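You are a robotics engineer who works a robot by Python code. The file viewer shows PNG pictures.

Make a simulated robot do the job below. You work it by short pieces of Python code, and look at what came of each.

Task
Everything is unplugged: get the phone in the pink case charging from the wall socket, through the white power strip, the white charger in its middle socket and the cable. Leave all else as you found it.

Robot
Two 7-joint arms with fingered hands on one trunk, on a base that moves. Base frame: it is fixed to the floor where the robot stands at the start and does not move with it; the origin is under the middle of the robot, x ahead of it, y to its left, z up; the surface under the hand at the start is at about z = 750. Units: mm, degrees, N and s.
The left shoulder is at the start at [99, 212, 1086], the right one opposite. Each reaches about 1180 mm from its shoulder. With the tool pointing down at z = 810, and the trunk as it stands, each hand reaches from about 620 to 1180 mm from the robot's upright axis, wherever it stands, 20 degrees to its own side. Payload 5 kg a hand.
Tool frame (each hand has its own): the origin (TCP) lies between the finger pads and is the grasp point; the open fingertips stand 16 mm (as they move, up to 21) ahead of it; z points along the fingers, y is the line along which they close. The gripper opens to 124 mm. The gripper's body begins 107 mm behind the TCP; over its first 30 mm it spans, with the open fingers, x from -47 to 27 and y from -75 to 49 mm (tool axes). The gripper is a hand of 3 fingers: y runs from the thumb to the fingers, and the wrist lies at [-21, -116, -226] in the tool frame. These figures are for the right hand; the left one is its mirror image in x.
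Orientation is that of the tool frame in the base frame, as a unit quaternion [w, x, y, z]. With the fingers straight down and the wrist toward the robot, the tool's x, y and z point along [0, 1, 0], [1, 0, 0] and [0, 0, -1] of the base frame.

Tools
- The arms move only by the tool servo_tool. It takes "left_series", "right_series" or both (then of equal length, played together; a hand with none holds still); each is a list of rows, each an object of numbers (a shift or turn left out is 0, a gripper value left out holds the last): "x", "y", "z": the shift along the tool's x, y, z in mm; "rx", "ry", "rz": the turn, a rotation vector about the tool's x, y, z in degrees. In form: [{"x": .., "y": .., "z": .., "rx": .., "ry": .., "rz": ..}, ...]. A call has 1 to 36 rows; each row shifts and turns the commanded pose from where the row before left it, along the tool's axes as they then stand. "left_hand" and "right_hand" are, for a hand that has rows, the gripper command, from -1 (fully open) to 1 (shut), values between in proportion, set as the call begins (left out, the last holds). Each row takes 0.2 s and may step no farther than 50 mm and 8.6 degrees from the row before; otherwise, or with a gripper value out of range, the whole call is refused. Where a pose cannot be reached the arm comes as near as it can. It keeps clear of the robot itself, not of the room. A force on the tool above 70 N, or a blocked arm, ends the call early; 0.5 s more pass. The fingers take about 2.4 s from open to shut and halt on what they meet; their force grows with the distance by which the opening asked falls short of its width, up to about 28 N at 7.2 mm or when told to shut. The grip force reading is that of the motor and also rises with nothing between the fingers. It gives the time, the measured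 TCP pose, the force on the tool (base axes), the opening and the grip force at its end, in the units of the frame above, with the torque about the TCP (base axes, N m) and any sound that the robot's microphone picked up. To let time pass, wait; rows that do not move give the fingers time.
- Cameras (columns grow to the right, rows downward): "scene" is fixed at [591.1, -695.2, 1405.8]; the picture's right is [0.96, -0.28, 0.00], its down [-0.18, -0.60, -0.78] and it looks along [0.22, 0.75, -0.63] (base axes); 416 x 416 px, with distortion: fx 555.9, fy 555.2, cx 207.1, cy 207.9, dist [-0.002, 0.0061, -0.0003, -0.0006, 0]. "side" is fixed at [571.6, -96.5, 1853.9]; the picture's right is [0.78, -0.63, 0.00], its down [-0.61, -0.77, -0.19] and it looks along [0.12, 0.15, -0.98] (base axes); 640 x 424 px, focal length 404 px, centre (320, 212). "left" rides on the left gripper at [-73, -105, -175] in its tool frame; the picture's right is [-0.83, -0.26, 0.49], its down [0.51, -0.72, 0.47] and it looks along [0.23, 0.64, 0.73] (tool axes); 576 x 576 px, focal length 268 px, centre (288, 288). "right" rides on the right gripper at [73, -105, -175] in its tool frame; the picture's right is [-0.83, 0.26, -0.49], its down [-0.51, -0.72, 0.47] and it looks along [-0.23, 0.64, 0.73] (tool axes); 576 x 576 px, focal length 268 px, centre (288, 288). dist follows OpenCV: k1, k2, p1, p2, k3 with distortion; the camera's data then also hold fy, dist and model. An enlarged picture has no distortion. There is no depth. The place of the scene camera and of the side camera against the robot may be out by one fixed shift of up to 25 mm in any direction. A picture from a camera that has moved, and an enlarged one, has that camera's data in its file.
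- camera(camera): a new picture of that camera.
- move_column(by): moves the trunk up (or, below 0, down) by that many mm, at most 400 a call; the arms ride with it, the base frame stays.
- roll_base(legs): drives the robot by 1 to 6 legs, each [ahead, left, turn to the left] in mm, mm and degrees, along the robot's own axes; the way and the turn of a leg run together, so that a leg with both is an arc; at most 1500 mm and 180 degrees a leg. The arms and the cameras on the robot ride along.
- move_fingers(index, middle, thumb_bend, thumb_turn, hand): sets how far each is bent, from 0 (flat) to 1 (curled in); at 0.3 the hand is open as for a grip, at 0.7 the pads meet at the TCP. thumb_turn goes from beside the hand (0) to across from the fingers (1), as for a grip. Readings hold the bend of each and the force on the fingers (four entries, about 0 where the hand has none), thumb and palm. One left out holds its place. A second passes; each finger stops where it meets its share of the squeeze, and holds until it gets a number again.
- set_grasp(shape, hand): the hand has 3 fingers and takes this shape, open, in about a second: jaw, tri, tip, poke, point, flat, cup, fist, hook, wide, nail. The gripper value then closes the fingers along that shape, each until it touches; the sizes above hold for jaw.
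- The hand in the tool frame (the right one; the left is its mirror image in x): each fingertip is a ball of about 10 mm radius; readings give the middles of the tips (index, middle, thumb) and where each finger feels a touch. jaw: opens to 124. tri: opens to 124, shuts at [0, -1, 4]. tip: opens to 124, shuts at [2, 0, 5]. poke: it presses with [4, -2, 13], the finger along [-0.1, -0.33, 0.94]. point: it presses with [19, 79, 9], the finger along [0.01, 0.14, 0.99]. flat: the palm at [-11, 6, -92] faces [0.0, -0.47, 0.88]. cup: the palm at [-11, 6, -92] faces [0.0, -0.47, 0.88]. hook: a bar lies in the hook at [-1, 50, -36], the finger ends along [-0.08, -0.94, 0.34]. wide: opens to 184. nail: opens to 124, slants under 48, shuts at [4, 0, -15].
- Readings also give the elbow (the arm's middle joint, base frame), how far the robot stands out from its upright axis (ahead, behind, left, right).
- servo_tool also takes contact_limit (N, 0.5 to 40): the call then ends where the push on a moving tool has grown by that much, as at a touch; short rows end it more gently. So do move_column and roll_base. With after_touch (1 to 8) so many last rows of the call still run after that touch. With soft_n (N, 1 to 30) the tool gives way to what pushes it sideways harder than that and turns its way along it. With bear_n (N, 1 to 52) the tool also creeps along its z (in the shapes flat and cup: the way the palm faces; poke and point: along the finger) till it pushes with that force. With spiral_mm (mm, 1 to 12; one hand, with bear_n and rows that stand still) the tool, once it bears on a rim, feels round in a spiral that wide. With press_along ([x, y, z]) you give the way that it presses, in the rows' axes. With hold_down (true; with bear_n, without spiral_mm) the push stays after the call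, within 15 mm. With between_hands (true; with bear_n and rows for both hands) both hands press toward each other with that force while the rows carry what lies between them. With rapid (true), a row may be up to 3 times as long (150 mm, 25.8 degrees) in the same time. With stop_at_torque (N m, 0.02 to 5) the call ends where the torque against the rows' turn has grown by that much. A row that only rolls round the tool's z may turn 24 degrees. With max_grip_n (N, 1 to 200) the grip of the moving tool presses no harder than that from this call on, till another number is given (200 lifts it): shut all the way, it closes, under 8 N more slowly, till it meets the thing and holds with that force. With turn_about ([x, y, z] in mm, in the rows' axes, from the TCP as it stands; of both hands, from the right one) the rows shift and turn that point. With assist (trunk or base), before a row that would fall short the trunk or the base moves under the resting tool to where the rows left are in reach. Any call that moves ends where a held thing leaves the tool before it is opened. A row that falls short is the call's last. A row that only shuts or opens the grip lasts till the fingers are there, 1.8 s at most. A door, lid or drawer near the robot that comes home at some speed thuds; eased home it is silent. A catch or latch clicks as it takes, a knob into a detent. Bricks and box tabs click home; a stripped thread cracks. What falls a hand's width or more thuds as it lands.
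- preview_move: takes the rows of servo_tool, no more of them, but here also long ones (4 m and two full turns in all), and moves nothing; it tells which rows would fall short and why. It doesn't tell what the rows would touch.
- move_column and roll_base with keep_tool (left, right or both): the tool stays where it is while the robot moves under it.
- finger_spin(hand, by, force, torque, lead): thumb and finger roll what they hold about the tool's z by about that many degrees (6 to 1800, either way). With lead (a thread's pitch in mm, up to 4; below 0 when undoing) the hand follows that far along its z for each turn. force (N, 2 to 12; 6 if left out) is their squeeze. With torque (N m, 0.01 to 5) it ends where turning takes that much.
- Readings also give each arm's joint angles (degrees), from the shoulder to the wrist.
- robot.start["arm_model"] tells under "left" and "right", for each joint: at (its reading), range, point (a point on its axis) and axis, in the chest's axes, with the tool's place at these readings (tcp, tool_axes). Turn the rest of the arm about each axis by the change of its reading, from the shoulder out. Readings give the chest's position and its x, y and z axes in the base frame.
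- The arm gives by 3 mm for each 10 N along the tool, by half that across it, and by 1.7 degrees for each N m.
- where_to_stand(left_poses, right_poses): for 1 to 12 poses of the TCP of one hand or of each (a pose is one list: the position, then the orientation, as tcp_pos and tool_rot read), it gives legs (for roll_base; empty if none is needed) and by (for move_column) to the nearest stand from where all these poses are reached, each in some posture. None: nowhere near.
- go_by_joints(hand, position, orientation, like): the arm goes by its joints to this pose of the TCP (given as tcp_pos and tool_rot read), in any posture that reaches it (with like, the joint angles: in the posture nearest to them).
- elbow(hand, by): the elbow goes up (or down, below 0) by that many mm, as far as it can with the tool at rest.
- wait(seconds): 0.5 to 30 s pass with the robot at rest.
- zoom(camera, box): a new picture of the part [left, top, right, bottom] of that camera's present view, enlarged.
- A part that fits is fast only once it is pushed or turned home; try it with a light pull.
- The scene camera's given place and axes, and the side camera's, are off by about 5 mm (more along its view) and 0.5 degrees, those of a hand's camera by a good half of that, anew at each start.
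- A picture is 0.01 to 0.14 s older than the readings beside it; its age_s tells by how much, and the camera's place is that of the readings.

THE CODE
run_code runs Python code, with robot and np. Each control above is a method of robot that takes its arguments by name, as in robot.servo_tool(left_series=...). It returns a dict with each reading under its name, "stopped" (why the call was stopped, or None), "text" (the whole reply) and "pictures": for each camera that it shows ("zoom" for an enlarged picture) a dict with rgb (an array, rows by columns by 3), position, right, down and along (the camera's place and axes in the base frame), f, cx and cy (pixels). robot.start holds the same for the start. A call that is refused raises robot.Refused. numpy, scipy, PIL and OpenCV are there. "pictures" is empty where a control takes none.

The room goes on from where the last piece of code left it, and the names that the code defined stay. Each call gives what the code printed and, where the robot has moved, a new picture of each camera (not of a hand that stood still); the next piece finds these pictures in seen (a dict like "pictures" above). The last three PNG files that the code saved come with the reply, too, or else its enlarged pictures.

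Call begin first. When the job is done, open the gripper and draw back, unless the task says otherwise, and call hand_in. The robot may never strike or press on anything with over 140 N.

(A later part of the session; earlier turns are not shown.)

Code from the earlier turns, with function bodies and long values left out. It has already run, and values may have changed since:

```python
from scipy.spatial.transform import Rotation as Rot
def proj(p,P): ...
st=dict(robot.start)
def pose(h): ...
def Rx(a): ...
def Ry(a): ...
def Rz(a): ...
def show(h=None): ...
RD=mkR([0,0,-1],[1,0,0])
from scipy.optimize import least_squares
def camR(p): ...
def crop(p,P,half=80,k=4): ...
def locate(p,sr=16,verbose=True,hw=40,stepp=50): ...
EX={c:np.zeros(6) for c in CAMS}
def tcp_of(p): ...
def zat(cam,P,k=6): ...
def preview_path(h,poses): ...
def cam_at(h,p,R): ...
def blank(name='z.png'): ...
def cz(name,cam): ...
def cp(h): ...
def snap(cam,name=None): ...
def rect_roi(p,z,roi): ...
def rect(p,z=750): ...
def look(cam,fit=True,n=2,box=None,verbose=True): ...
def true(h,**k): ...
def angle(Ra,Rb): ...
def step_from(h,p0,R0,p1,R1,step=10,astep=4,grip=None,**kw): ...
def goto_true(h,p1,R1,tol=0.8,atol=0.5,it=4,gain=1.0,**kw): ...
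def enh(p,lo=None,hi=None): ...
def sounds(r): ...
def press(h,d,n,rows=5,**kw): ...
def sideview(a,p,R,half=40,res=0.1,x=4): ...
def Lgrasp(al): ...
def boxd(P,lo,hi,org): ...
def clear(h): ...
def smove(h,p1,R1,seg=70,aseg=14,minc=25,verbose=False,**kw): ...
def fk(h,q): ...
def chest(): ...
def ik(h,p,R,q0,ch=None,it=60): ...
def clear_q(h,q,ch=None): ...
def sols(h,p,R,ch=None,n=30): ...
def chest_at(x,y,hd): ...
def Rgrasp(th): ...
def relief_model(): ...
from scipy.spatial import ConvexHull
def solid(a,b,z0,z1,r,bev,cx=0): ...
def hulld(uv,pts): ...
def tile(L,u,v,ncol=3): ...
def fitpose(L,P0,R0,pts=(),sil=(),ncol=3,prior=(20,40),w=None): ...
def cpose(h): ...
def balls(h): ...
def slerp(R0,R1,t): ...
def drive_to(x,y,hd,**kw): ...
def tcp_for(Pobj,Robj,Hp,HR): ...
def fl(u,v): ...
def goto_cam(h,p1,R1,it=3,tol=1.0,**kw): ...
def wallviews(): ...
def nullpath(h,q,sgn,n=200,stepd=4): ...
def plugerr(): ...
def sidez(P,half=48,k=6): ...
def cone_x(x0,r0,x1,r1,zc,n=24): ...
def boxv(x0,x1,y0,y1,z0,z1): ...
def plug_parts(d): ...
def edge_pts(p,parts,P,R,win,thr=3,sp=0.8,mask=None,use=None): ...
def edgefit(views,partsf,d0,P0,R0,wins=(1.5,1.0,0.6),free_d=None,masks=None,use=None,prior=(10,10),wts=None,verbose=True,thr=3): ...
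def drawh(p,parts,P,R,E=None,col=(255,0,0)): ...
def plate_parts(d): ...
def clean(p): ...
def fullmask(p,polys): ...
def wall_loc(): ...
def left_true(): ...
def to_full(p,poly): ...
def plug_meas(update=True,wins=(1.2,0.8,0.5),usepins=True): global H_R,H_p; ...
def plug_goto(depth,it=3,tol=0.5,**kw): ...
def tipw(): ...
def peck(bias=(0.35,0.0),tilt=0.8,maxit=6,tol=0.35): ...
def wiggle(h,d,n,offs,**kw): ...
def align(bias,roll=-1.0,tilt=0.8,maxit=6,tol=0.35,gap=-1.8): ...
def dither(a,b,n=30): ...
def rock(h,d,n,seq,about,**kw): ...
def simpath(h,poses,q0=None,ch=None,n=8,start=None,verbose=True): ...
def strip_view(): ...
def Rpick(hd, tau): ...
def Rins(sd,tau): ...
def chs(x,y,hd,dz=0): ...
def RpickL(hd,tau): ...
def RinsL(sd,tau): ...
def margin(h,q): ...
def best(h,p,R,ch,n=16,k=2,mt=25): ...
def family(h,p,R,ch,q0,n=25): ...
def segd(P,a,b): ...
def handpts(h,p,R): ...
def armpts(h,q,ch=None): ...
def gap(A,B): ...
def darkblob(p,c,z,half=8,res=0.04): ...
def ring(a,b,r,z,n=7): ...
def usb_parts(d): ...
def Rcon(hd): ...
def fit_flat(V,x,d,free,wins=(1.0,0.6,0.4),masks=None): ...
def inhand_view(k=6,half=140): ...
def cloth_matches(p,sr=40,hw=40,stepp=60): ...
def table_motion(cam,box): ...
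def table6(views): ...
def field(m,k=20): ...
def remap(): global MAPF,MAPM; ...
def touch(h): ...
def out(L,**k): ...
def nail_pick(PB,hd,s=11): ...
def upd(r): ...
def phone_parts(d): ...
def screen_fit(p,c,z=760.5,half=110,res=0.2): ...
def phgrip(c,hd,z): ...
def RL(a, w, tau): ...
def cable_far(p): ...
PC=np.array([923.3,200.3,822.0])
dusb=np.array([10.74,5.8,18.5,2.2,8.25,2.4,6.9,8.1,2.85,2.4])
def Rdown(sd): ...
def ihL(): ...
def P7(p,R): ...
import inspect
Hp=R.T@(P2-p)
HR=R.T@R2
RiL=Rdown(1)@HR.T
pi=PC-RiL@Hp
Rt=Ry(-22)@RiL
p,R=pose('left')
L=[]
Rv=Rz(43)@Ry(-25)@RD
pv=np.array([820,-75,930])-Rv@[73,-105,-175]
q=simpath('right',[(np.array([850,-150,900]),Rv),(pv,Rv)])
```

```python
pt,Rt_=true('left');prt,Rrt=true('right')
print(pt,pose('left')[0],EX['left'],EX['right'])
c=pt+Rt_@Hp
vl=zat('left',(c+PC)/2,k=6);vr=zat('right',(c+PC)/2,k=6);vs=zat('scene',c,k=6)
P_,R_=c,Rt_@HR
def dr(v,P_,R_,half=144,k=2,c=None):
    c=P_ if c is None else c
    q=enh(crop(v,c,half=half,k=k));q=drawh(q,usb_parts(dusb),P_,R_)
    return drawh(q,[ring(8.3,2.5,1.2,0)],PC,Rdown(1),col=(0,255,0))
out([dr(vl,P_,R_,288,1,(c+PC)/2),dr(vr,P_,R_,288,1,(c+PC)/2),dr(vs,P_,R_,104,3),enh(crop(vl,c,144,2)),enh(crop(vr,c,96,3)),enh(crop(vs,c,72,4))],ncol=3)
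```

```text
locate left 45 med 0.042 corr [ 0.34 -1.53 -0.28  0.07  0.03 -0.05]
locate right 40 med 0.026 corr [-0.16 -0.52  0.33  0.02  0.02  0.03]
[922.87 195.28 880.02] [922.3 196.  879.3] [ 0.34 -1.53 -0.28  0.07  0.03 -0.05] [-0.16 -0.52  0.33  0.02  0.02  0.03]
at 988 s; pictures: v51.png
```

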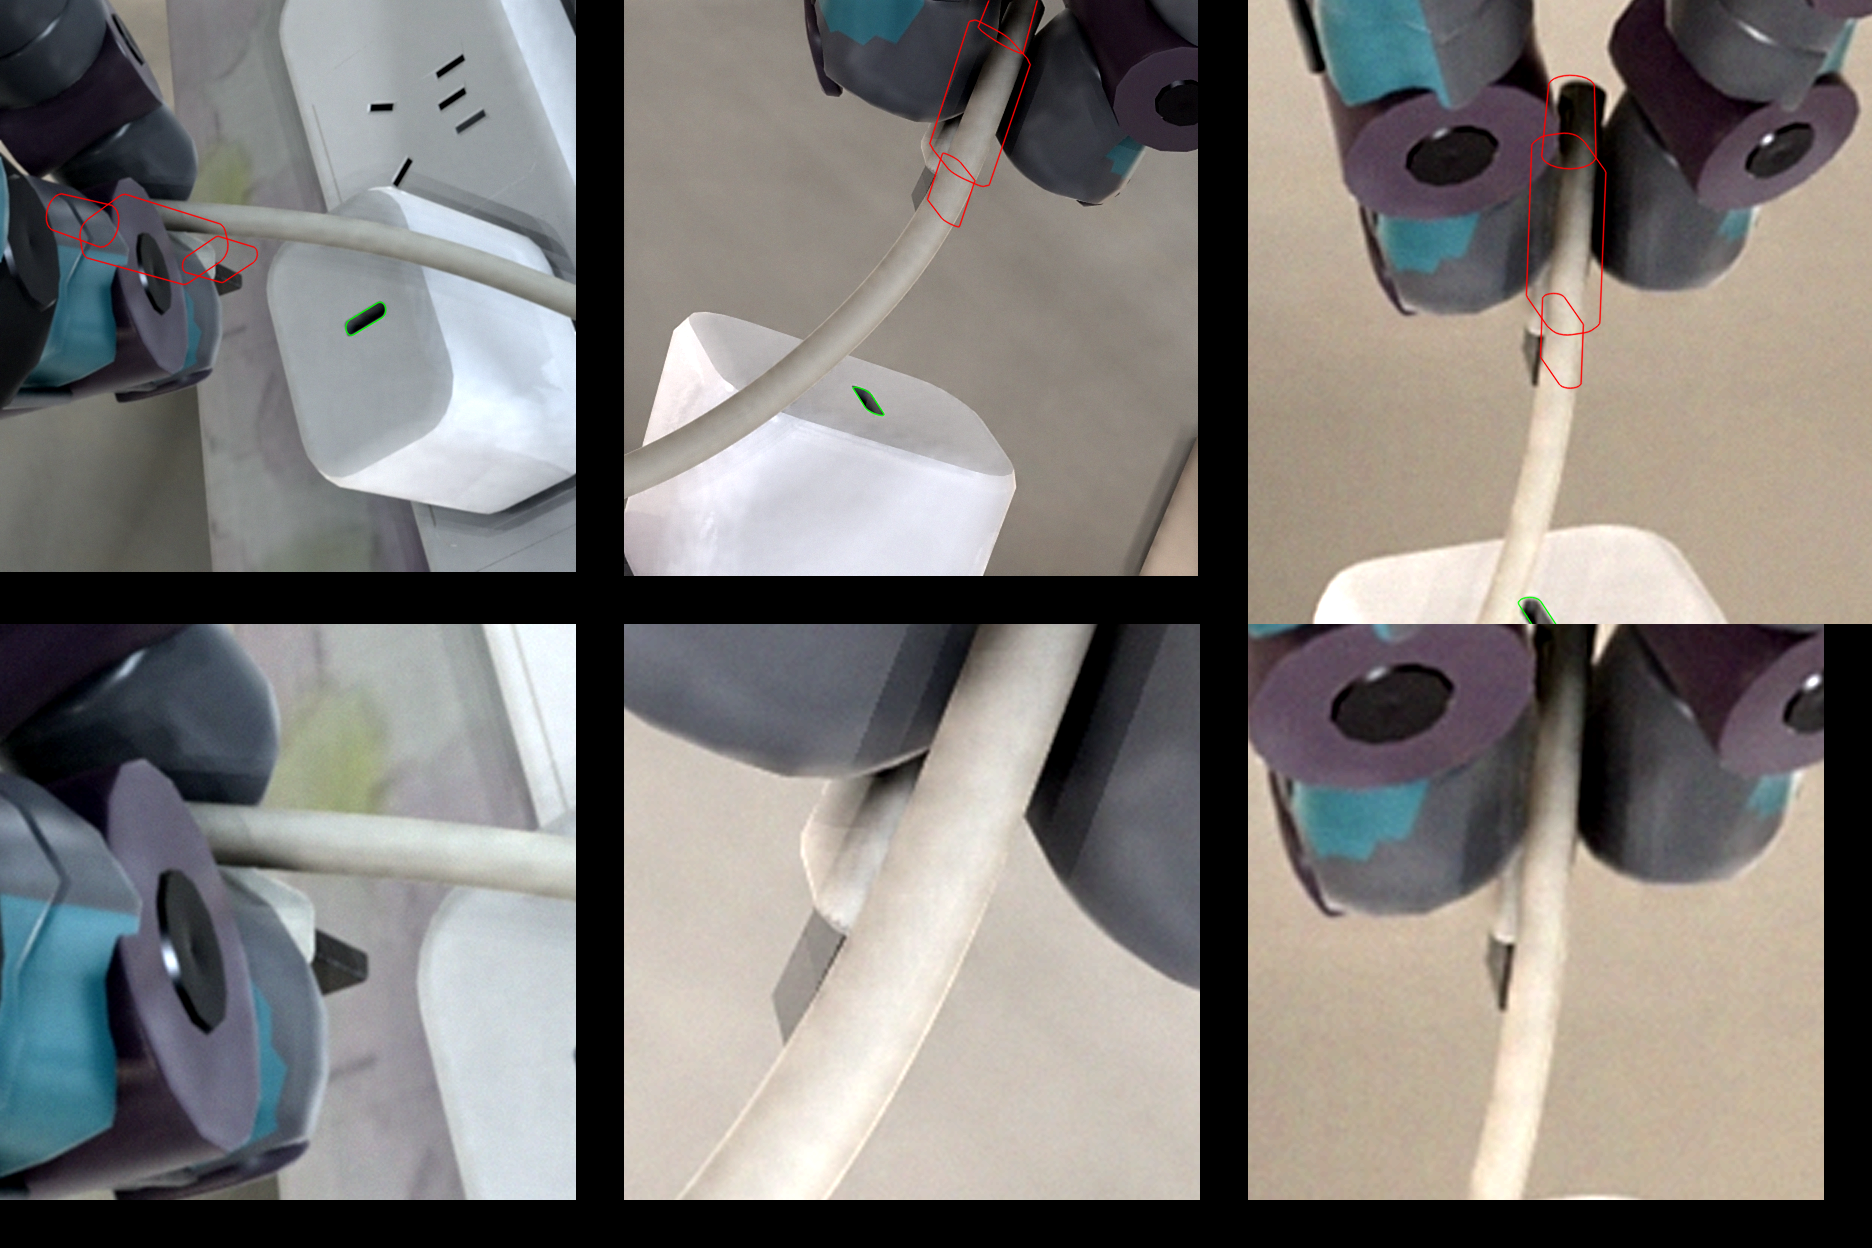

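```python
Rv=Rz(15)@Ry(-25)@RD
pv=np.array([725,-10,925])-Rv@[73,-105,-175];print(pv)
q=simpath('right',[(pv,Rv)])
if q is not None:
    smove('right',pv,Rv)
def views3(c=None):
    global pt,Rt_
    pt,Rt_=true('left',verbose=False);true('right',verbose=False)
    c=pt+Rt_@Hp if c is None else c
    return [zat('left',c,k=6),zat('right',c,k=6),zat('scene',c,k=6)]
def show3(V,P_,R_,E=None,raw=True,c=None):
    c=P_ if c is None else c
    C=[crop(V[0],c,96,3),crop(V[1],c,96,3),crop(V[2],c,57,5)]
    L=[drawh(drawh(enh(q),usb_parts(dusb),P_,R_),[ring(8.3,2.5,1.2,0)],PC,Rdown(1),col=(0,255,0)) for q in C]
    out(L+([enh(q) for q in C] if raw else []),ncol=3);return C
V=views3();P_,R_=pt+Rt_@Hp,Rt_@HR
C=show3(V,P_,R_);print(touch('left'),st['left_finger forces'])
```

```text
[907.25 -36.74 810.77]
[907. -37. 811.] [ 69.   5. -31.  91.   3. -60.  22.] {'cab': 697, 'items': 744, 'table': 52, 'wallL': 808} [ 385. -336.  784.]
['left_touch: [[-1.2, 3.9, 6.2], -, [1.7, -2.6, 5.9]]'] [6.7, 0.0, 0.0, 0.0, 6.1, 0.1]
at 992 s; pictures: scene, right, side, v52.png
```

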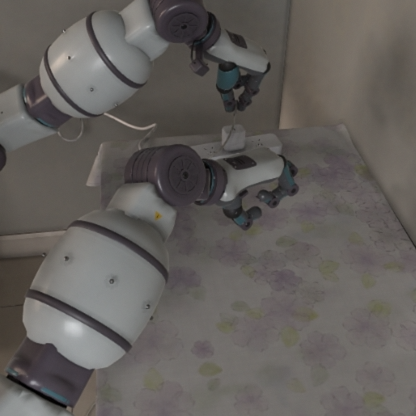

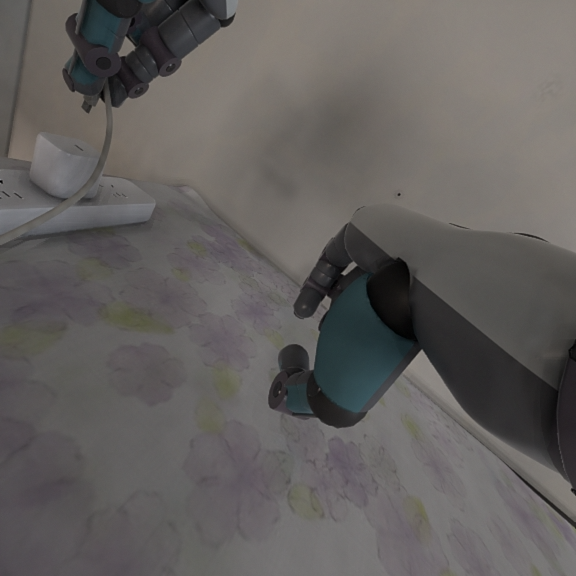

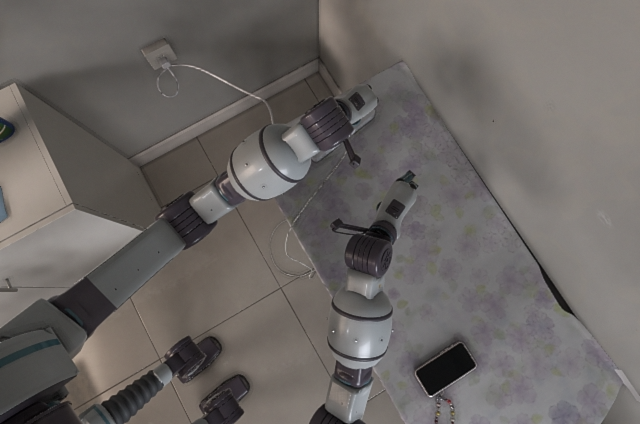

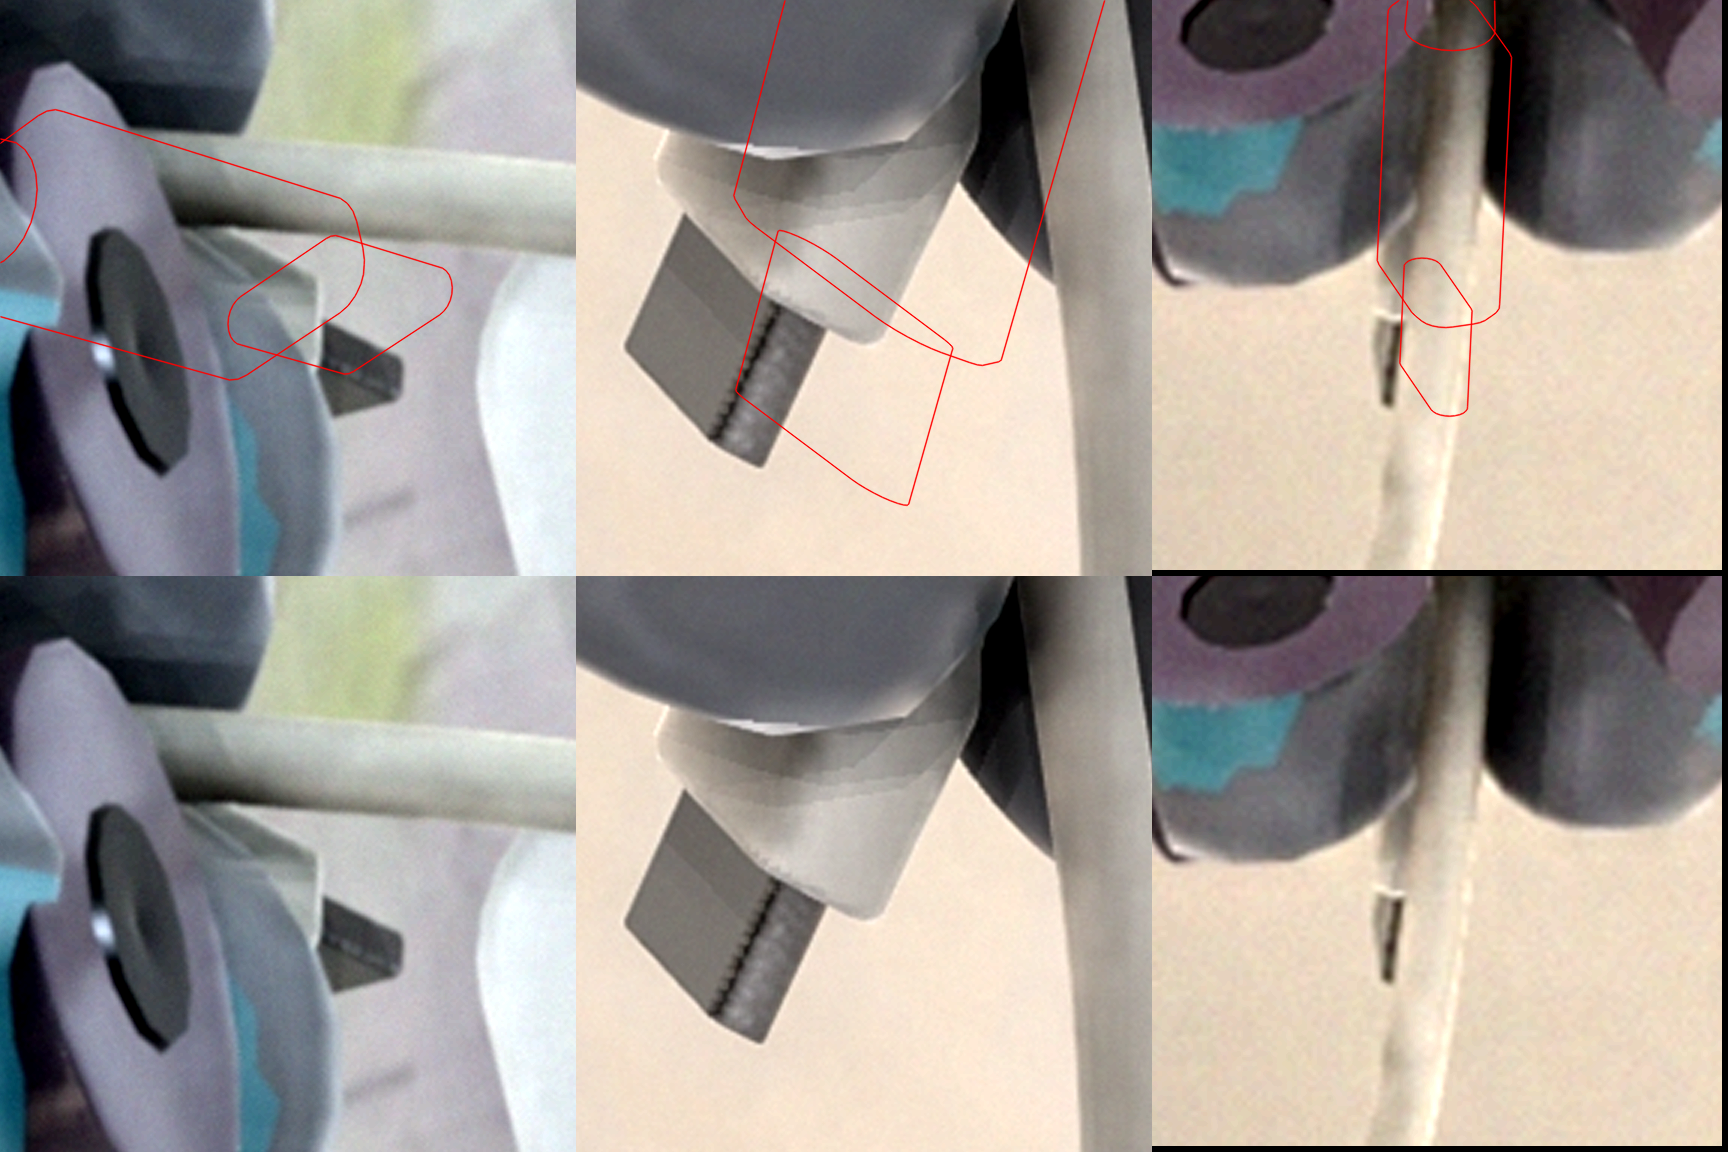

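```python
def usb2(d):
    W,Tn,L,r,mw,mt,ml,rl,r0,r1=d;bv=0.5;r=min(r,Tn/2)
    body=np.vstack([ring(W-2*e,Tn-2*e,max(r-e,.1),z) for z,e in((-L,bv),(-L+bv,0),(-bv,0),(0,bv))])
    met=np.vstack([ring(mw,mt,0.25,z) for z in(0,ml)])
    return [body,met]
def ptfit(obs,P0,R0):
    def get(x): return P0+x[:3],Rot.from_rotvec(np.radians(x[3:])).as_matrix()@R0
    def f(x):
        P,R=get(x);return np.concatenate([(proj(v,P+R@np.array(m,float))-np.array(uv)) for v,m,uv in obs]+[x[3:]/10])
    s=least_squares(f,np.zeros(6));print('res',s.fun[:-3].round(1));return get(s.x)
a,b,l=4.1,1.2,6.9
obs=[(C[1],(-a,b,l),(49,346)),(C[1],(a,b,l),(136,440)),(C[1],(a,-b,l),(186,467)),(C[1],(-a,b,0),(109,213)),(C[1],(a,b,0),(204,303)),(C[1],(a,-b,0),(251,328)),
     (C[0],(a,b,l),(400,396)),(C[0],(a,-b,l),(402,360)),(C[2],(a,b,l),(232,405))]
P_,R_=ptfit(obs,P_,R_);print(P_,R_)
def frontmask(zmin):
    return None
L=[drawh(enh(q),usb2(dusb),P_,R_) for q in C];out(L,ncol=3)
```

```text
res [-3.4  4.2 -3.4  2.3  5.4  7.7  1.9 -6.9 -4.6 -5.6  7.   3.6 -3.3  7.5  0.1 -4.8 -3.5 -4.3]
[923.79 202.39 858.67] [[-0.3  -0.95 -0.13]
 [-0.95  0.29  0.06]
 [-0.01  0.14 -0.99]]
at 992 s; pictures: v53.png
```

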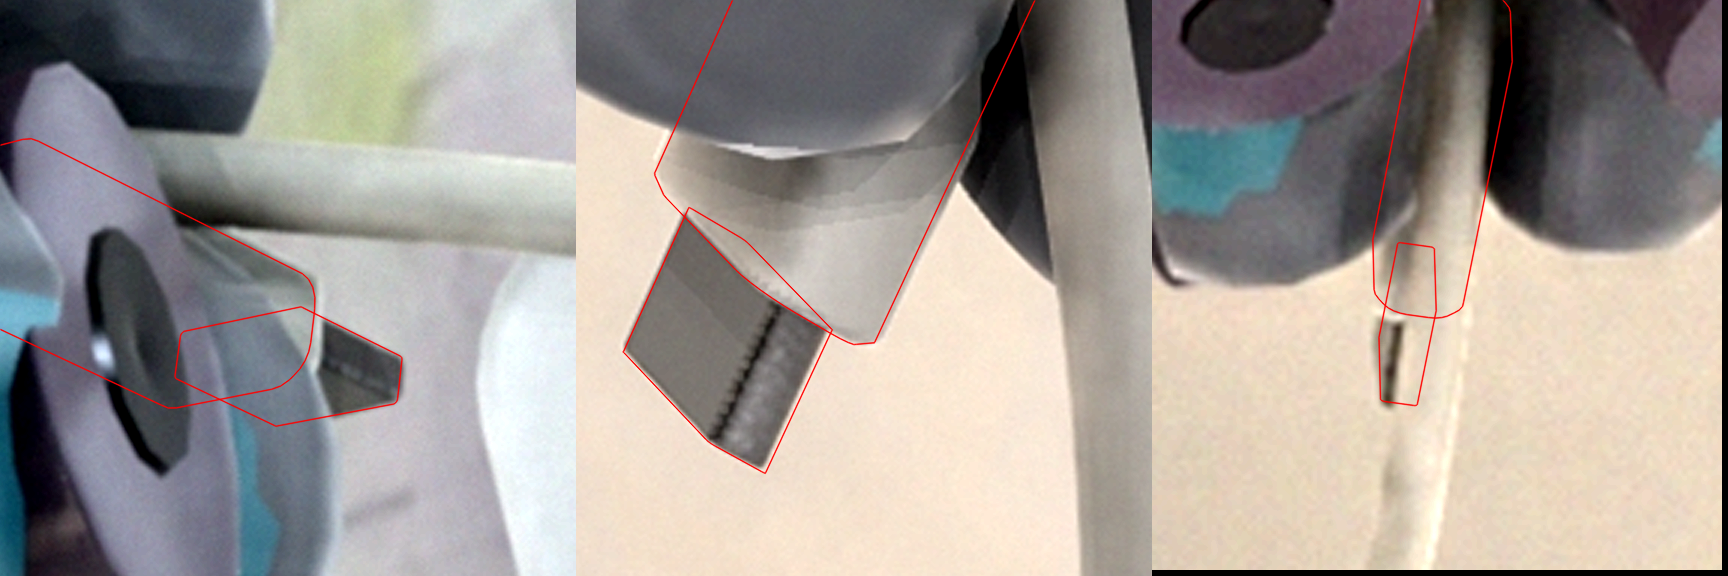

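```python
masks=[[[(0,0),(576,0),(576,235),(245,232),(255,300),(335,380),(335,576),(0,576)]],[[(0,0),(576,0),(576,200),(385,185),(300,150),(0,135)]]]
P_,R_,d_,E=edgefit(C[:2],usb2,dusb,P_,R_,wins=(0.7,0.5,0.3),free_d=[4,5,6,0,1,3],masks=masks,prior=(10,30))
print(P_,R_,d_)
L=[drawh(enh(q),usb2(d_),P_,R_,E[i] if i<2 else None) for i,q in enumerate(C)];out(L,ncol=3)
print(Rt_.T@(P_-pt),Rt_.T@R_)
```

```text
edgefit n [18, 42] med 0.016 dP [-0.15 -0.17  0.29] dR [1.06 0.38 0.87]
[923.64 202.22 858.96] [[-0.28 -0.95 -0.14]
 [-0.96  0.28  0.07]
 [-0.03  0.15 -0.99]] [10.88  5.03 18.5   1.16  8.39  2.13  7.05  8.1   2.85  2.4 ]
[ 0.32  0.46 21.81] [[-0.89  0.41 -0.21]
 [-0.37 -0.91 -0.18]
 [-0.27 -0.08  0.96]]
at 992 s; pictures: v54.png
```

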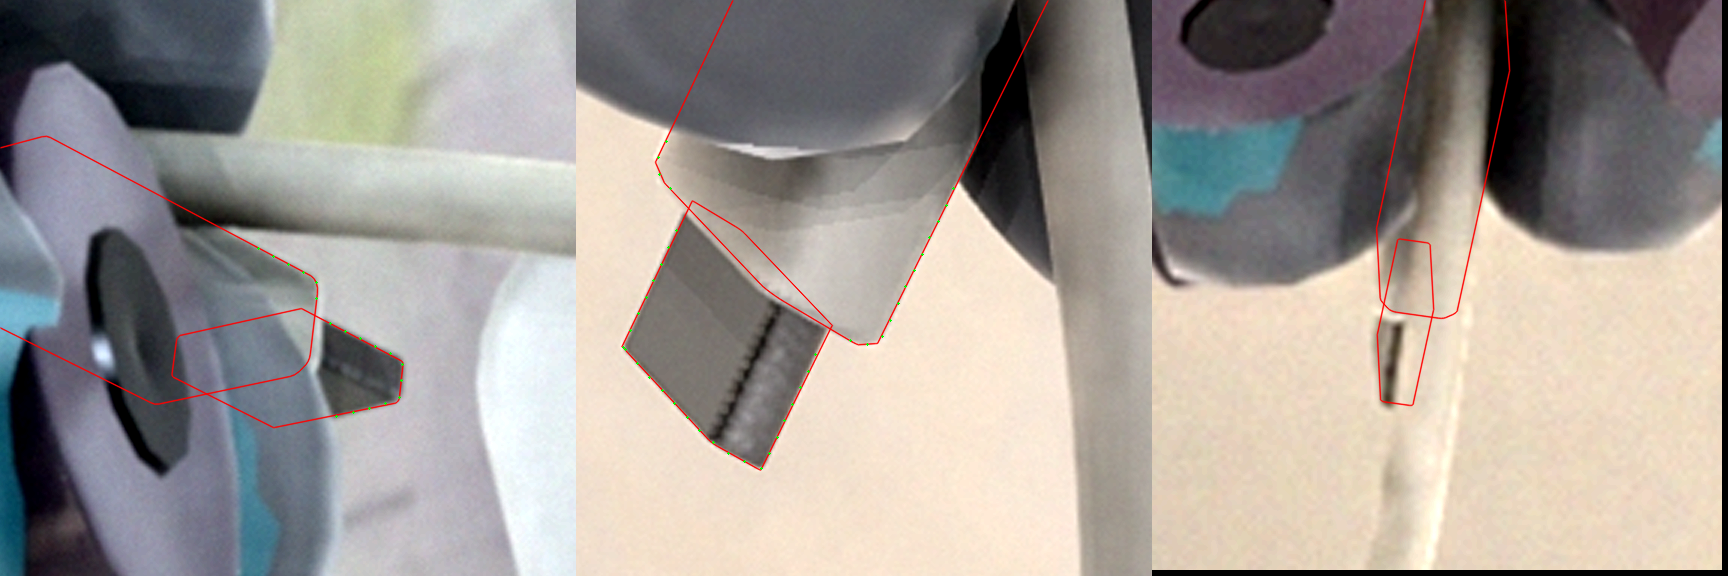

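```python
du2=np.array([10.8,5.5,18.5,1.5,8.3,2.3,7.0,8.1,2.85,2.4])
P_,R_,_,E=edgefit(C[:2],usb2,du2,P_,R_,wins=(0.5,0.3),masks=masks,prior=(10,30))
Hp,HR=Rt_.T@(P_-pt),Rt_.T@R_;print(Hp,HR)
# masks in connector-centred crops move with the pose, so use only model points ahead of the fingers
def usb3(d):
    b,m=usb2(d);b=b.copy();b[:,2]=np.maximum(b[:,2],-6);return [b,m]
def conmask(v,P,R,zs=(-30,-3.5)):
    pts=np.vstack([ring(30,24,2,z) for z in zs]);uv=proj(v,pts@R.T+P);return uv[ConvexHull(uv).vertices]
pg,Rg=tcp_for(PC+[0,0,7+6],Rdown(1),Hp,HR);print(pg,Rg)
simpath('left',[(pg,Rg)])
step_from('left',pt,Rt_,pg,Rg,step=2,astep=1.5,contact_limit=3)
V=views3();P_,R_=pt+Rt_@Hp,Rt_@HR;print(P_-PC,angle(R_,Rdown(1)))
C=[crop(V[0],P_,96,3),crop(V[1],P_,96,3),crop(V[2],P_,57,5)]
def shw(C,P_,R_,E=None):
    out([drawh(drawh(enh(q),usb2(du2),P_,R_,E[i] if E is not None and i<len(E) else None),[ring(8.3,2.5,1.2,0)],PC,Rdown(1),col=(0,255,0)) for i,q in enumerate(C)],ncol=3)
shw(C,P_,R_);print(touch('left'),st['left_finger forces'])
```

```text
edgefit n [18, 42] med 0.018 dP [-0.01 -0.   -0.02] dR [-0.24 -0.06 -0.89]
[ 0.31  0.45 21.83] [[-0.88  0.42 -0.21]
 [-0.39 -0.9  -0.18]
 [-0.27 -0.07  0.96]]
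[921.5  193.95 855.82] [[-0.43  0.9   0.07]
 [ 0.87  0.4   0.27]
 [ 0.21  0.18 -0.96]]
[921. 194. 856.] [ 76.  13. -16.  86. -13. -91.  26.] {'cab': 270, 'items': 280, 'table': 119, 'wallL': 566} [422. 209. 836.]
[ 1.71 -0.31 12.15] 0.22535210819607257
['left_touch: [[-1.0, 2.8, 5.4], -, [1.1, -2.7, 5.7]]'] [6.7, 0.0, 0.1, 0.1, 5.8, 0.0]
at 999 s; pictures: scene, left, side, v55.png
```

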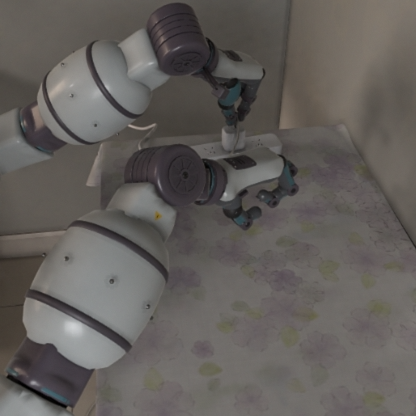

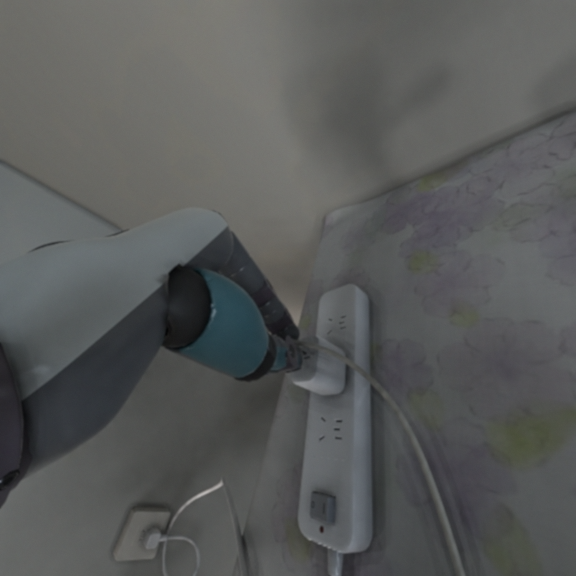

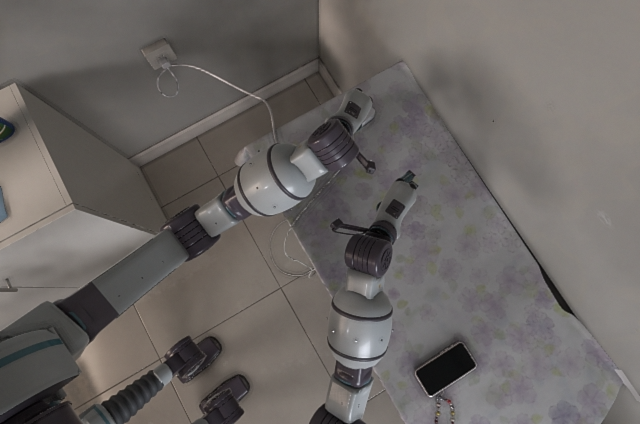

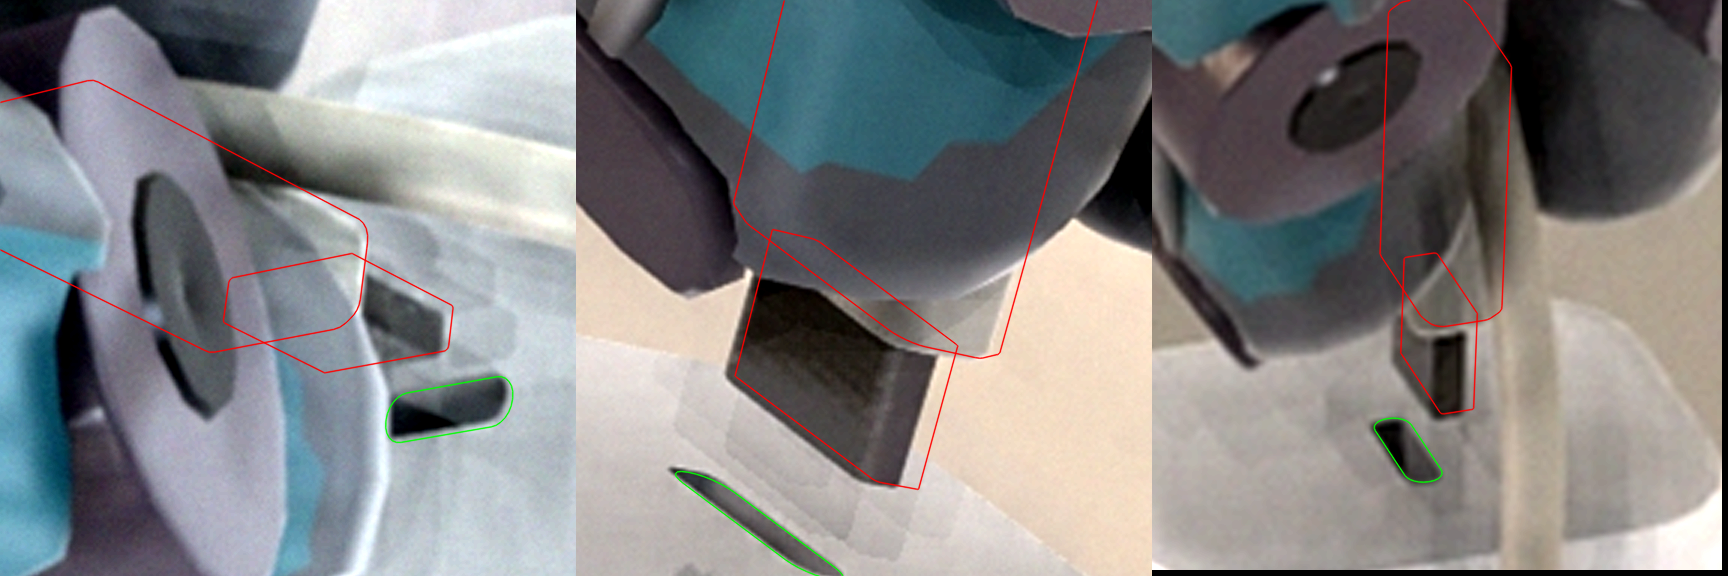

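```python
def tipfit(C,P0,R0,wins=(0.8,0.5,0.3),zs=(-30,1.0),pr=(10,6),n=2):
    M=[[conmask2(v,P0,R0,zs)] for v in C[:n]]
    return edgefit(C[:n],lambda d:[usb2(d)[1]],du2,P0,R0,wins=wins,masks=M,prior=pr)
def conmask2(v,P,R,zs):
    pts=np.vstack([ring(12,6.5,2,z) for z in zs]);uv=proj(v,pts@R.T+P);return uv[ConvexHull(uv).vertices]
obs=[(C[1],(-a,b,l),(727-576,376)),(C[1],(a,b,l),(868-576,484)),(C[1],(a,-b,l),(900-576,486)),(C[1],(a,-b,0),(938-576,352)),
     (C[0],(a,b,l),(443,351)),(C[0],(a,-b,l),(446,313)),(C[0],(a,-b,0),(346,262))]
P1,R1=ptfit(obs[:6],P_,R_);print(P1-PC,Rot.from_matrix(R1@Rdown(1).T).as_rotvec(degrees=True))
M=[[[(0,0),(576,0),(576,235),(365,235),(362,310),(392,365),(576,360),(576,576),(0,576)]],[[(0,0),(576,0),(576,260),(440,270),(380,345),(330,345),(250,295),(0,280)]]]
P1,R1,_,E=edgefit(C[:2],lambda d:[usb2(d)[1]],du2,P1,R1,wins=(0.4,0.3),masks=M,prior=(10,10))
print(P1+7*R1[:,2]-PC,Rot.from_matrix(R1@Rdown(1).T).as_rotvec(degrees=True))
shw(C,P1,R1,E)
```

```text
res [-2.8 -1.3 -8.9 -0.7  9.   3.5  1.2 -2.8  0.6  4.7  2.  -6.7]
[ 1.43  0.31 11.6 ] [ 1.24 -4.29 -2.11]
edgefit n [11, 26] med 0.027 dP [0.54 0.26 0.02] dR [-0.95  5.67 -2.21]
[1.8  0.58 4.62] [ 0.1   1.34 -4.34]
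at 999 s; pictures: v56.png
```

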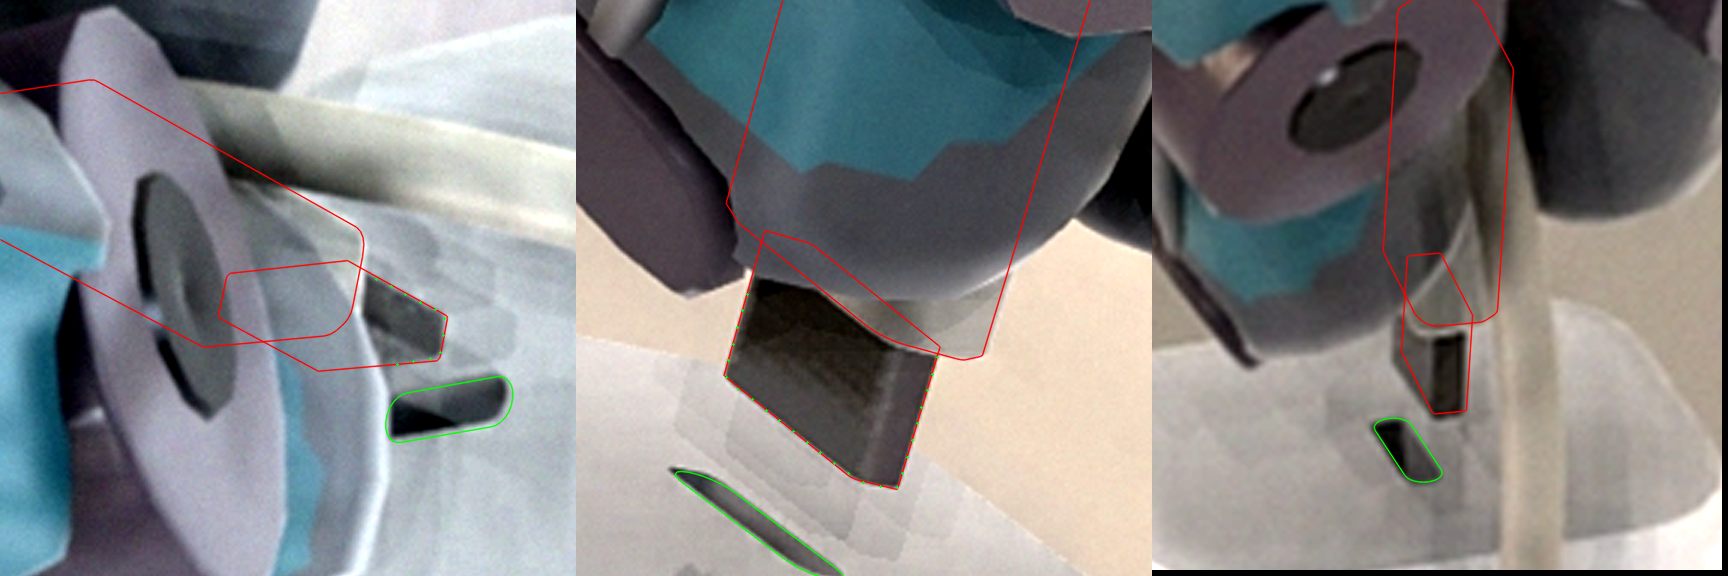

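```python
R1m=slerp(R_,R1,0.5);P1m=P1+7*R1[:,2]-7*R1m[:,2]
Hp,HR=Rt_.T@(P1m-pt),Rt_.T@R1m
pg,Rg=tcp_for(PC+[0,0,7+1.8],Rdown(1),Hp,HR)
pt,Rt_=goto_true('left',pg,Rg,tol=0.3,atol=0.7,it=4,gain=0.8,step=1,astep=1)
V=views3();P_,R_=pt+Rt_@Hp,Rt_@HR;print(P_+7*R_[:,2]-PC,angle(R_,Rdown(1)))
C=[crop(V[0],P_+[0,0,-3],96,3),crop(V[1],P_+[0,0,-3],96,3),crop(V[2],P_,57,5)]
shw(C,P_,R_);print(touch('left'),st['left_finger forces'],st['left_ft_force'])
```

```text
left err [-1.69 -0.62 -2.85] 2.37
  left err [ 0.02 -0.59 -0.39] 0.22
  left err [0.25 0.82 0.5 ] 0.15
  left err [-0.04 -0.28 -0.83] 0.46
  left err [-0.03 -0.35  0.3 ] 0.44
[0.19 0.04 1.43] 0.42701673341467916
['left_touch: [[-0.2, 2.9, 6.9], -, [1.0, -2.9, 5.8]]'] [6.7, 0.1, 0.0, 0.1, 5.9, 0.1] [-0.2, -0.8, 0.4]
at 1011 s; pictures: scene, left, side, v57.png
```

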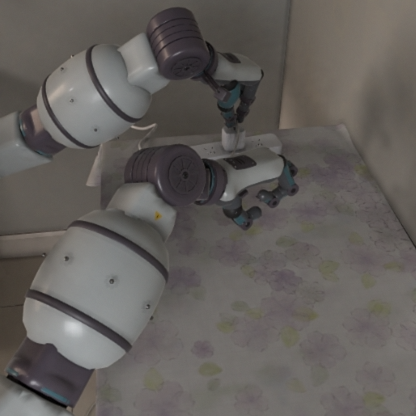

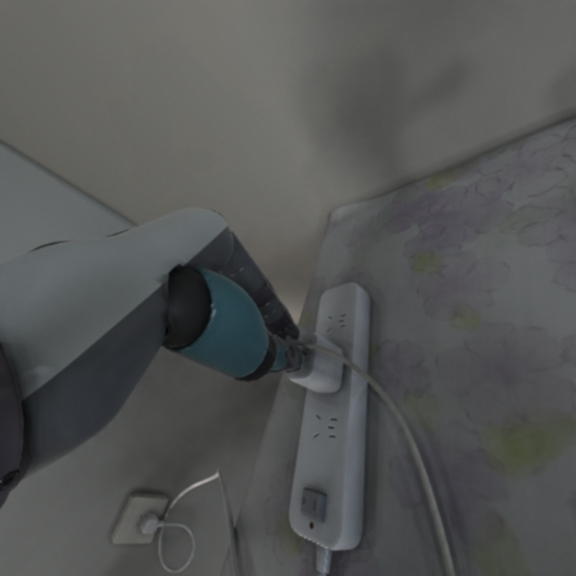

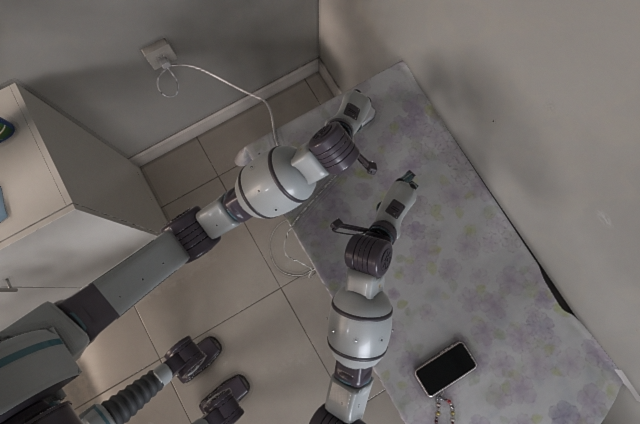

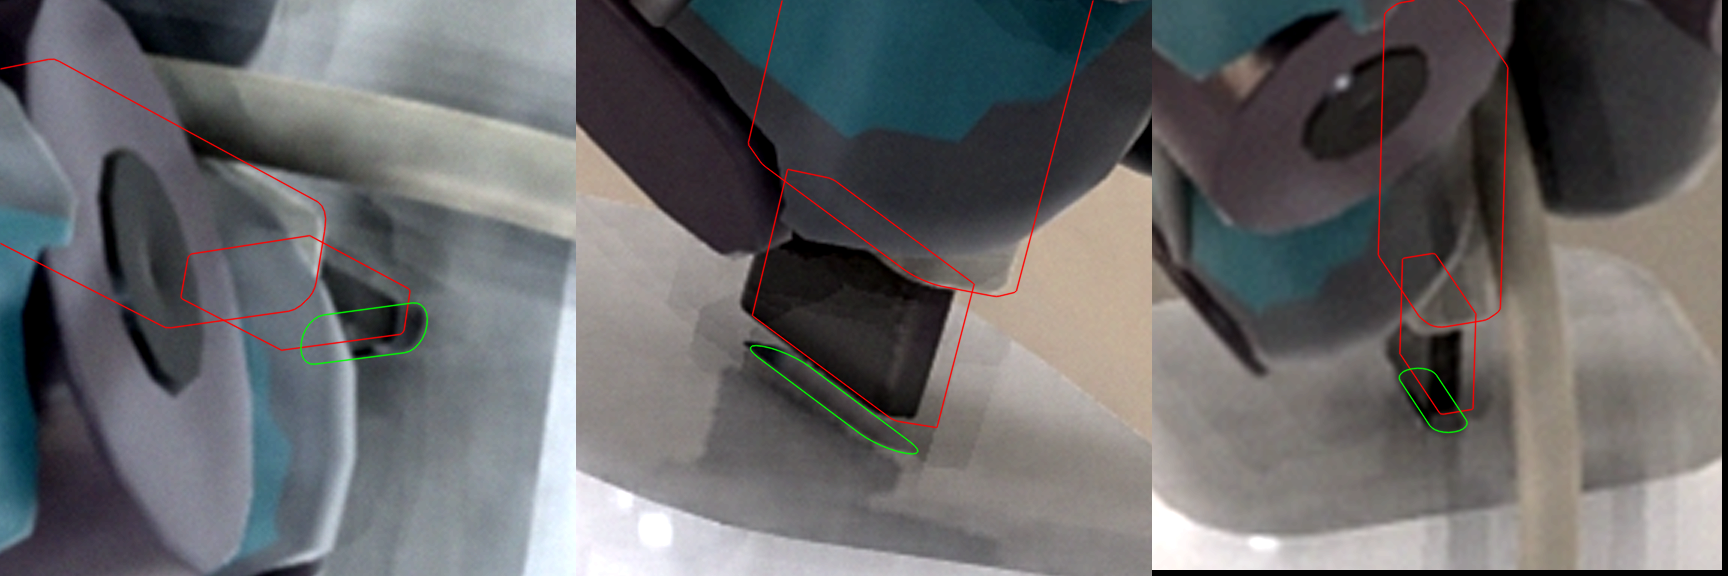

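```python
R1=Rx(2.8)@R_;tip=P_+7*R_[:,2]+[-0.33,0.9,0];P1=tip-7*R1[:,2]
Hp,HR=Rt_.T@(P1-pt),Rt_.T@R1
pg,Rg=tcp_for(PC+[0,0,7+1.0],Rdown(1),Hp,HR)
step_from('left',pt,Rt_,pg,Rg,step=0.7,astep=1.5)
z0=pose('left')[0][2]
offs=[(0,0,0),(0,0,0),(0,0,0),(0.5,0,0),(0,-0.5,0),(-0.5,0,0),(0,0.5,0),(0.7,0,0),(0,-0.8,0),(-0.7,0,0),(0,0.5,0),(0,0,0),(0,0,0)]
r=wiggle('left',[0,0,-1],1.5,offs);print(r['stopped'],pose('left')[0][2]-z0,st['left_ft_force'])
V=views3();P_,R_=pt+Rt_@Hp,Rt_@HR;print(P_+7*R_[:,2]-PC,angle(R_,Rdown(1)))
C=[crop(V[0],PC+[0,0,4],96,3),crop(V[1],PC+[0,0,4],96,3),crop(V[2],PC+[0,0,6],57,5)]
shw(C,P_,R_);print(touch('left'),st['left_finger forces'],st['left_ft_force'])
```

```text
None -2.199999999999932 [0.1, -0.9, 1.2]
[-0.59 -0.23 -0.38] 0.11402380153964381
['left_touch: [[0.2, 2.7, 5.7], -, [0.9, -2.1, 6.0]]'] [7.1, 0.0, 0.1, 0.1, 6.1, 0.1] [0.1, -0.9, 1.2]
at 1015 s; pictures: scene, side, v58.png
```

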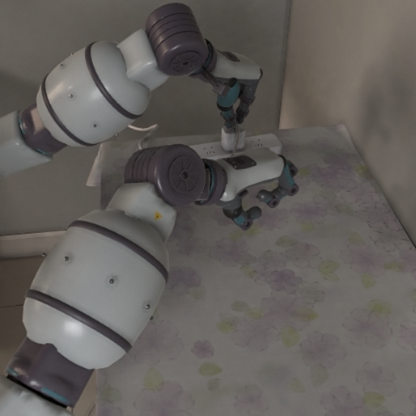

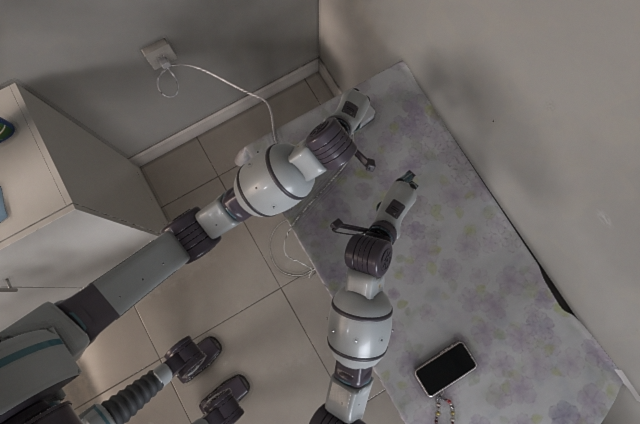

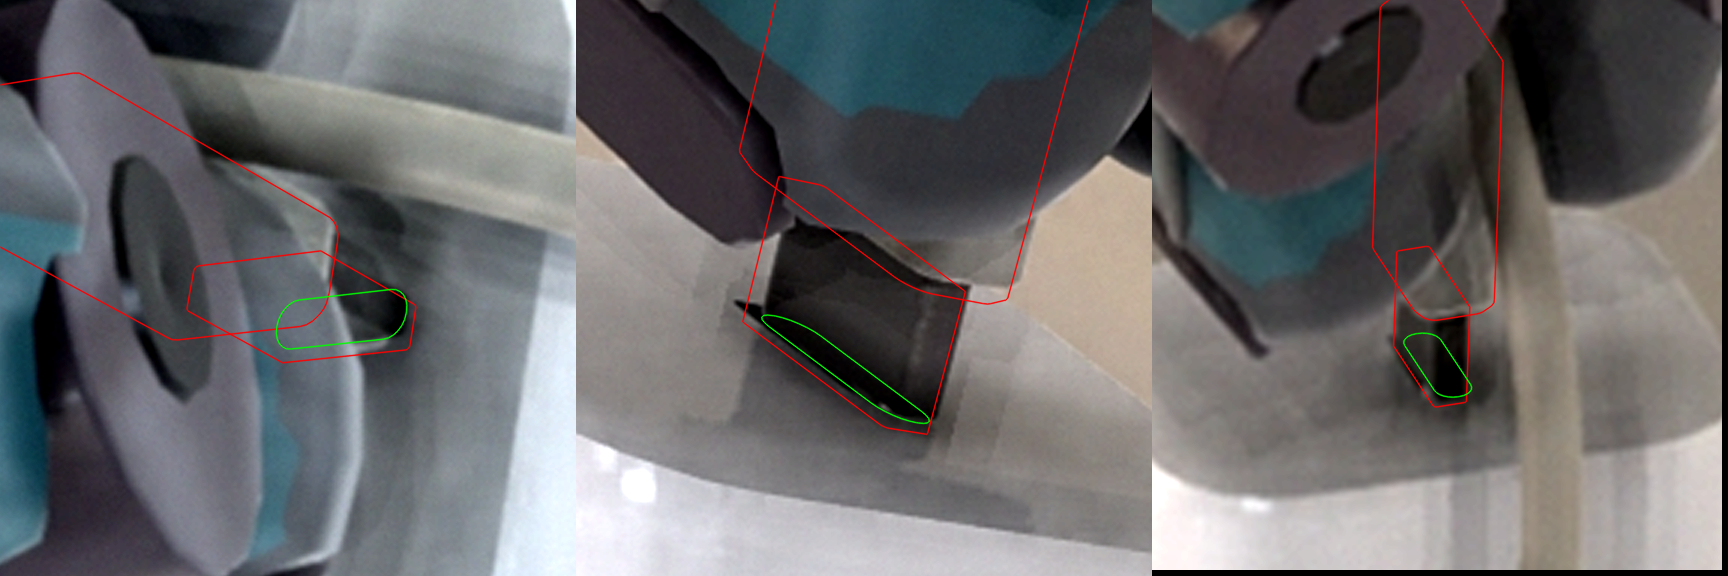

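```python
def gam(q,g=0.55):
    q=dict(q);im=np.asarray(q['rgb']).astype(float);lo,hi=np.percentile(im,[0.3,99]);q['rgb']=(np.clip((im-lo)/(hi-lo),0,1)**g*255).astype(np.uint8);return q
C=[crop(V[0],PC+[0,0,1],48,6),crop(V[1],PC+[0,0,2],58,5),crop(V[2],PC+[0,0,2],29,10)]
slot=[ring(8.3,2.5,0.2,0)]
out([gam(q) for q in C]+[drawh(drawh(gam(q),[usb2(du2)[1]],P_,R_),slot,PC,Rdown(1),col=(0,255,0)) for q in C],ncol=3)
```

```text
at 1015 s; pictures: v59.png
```

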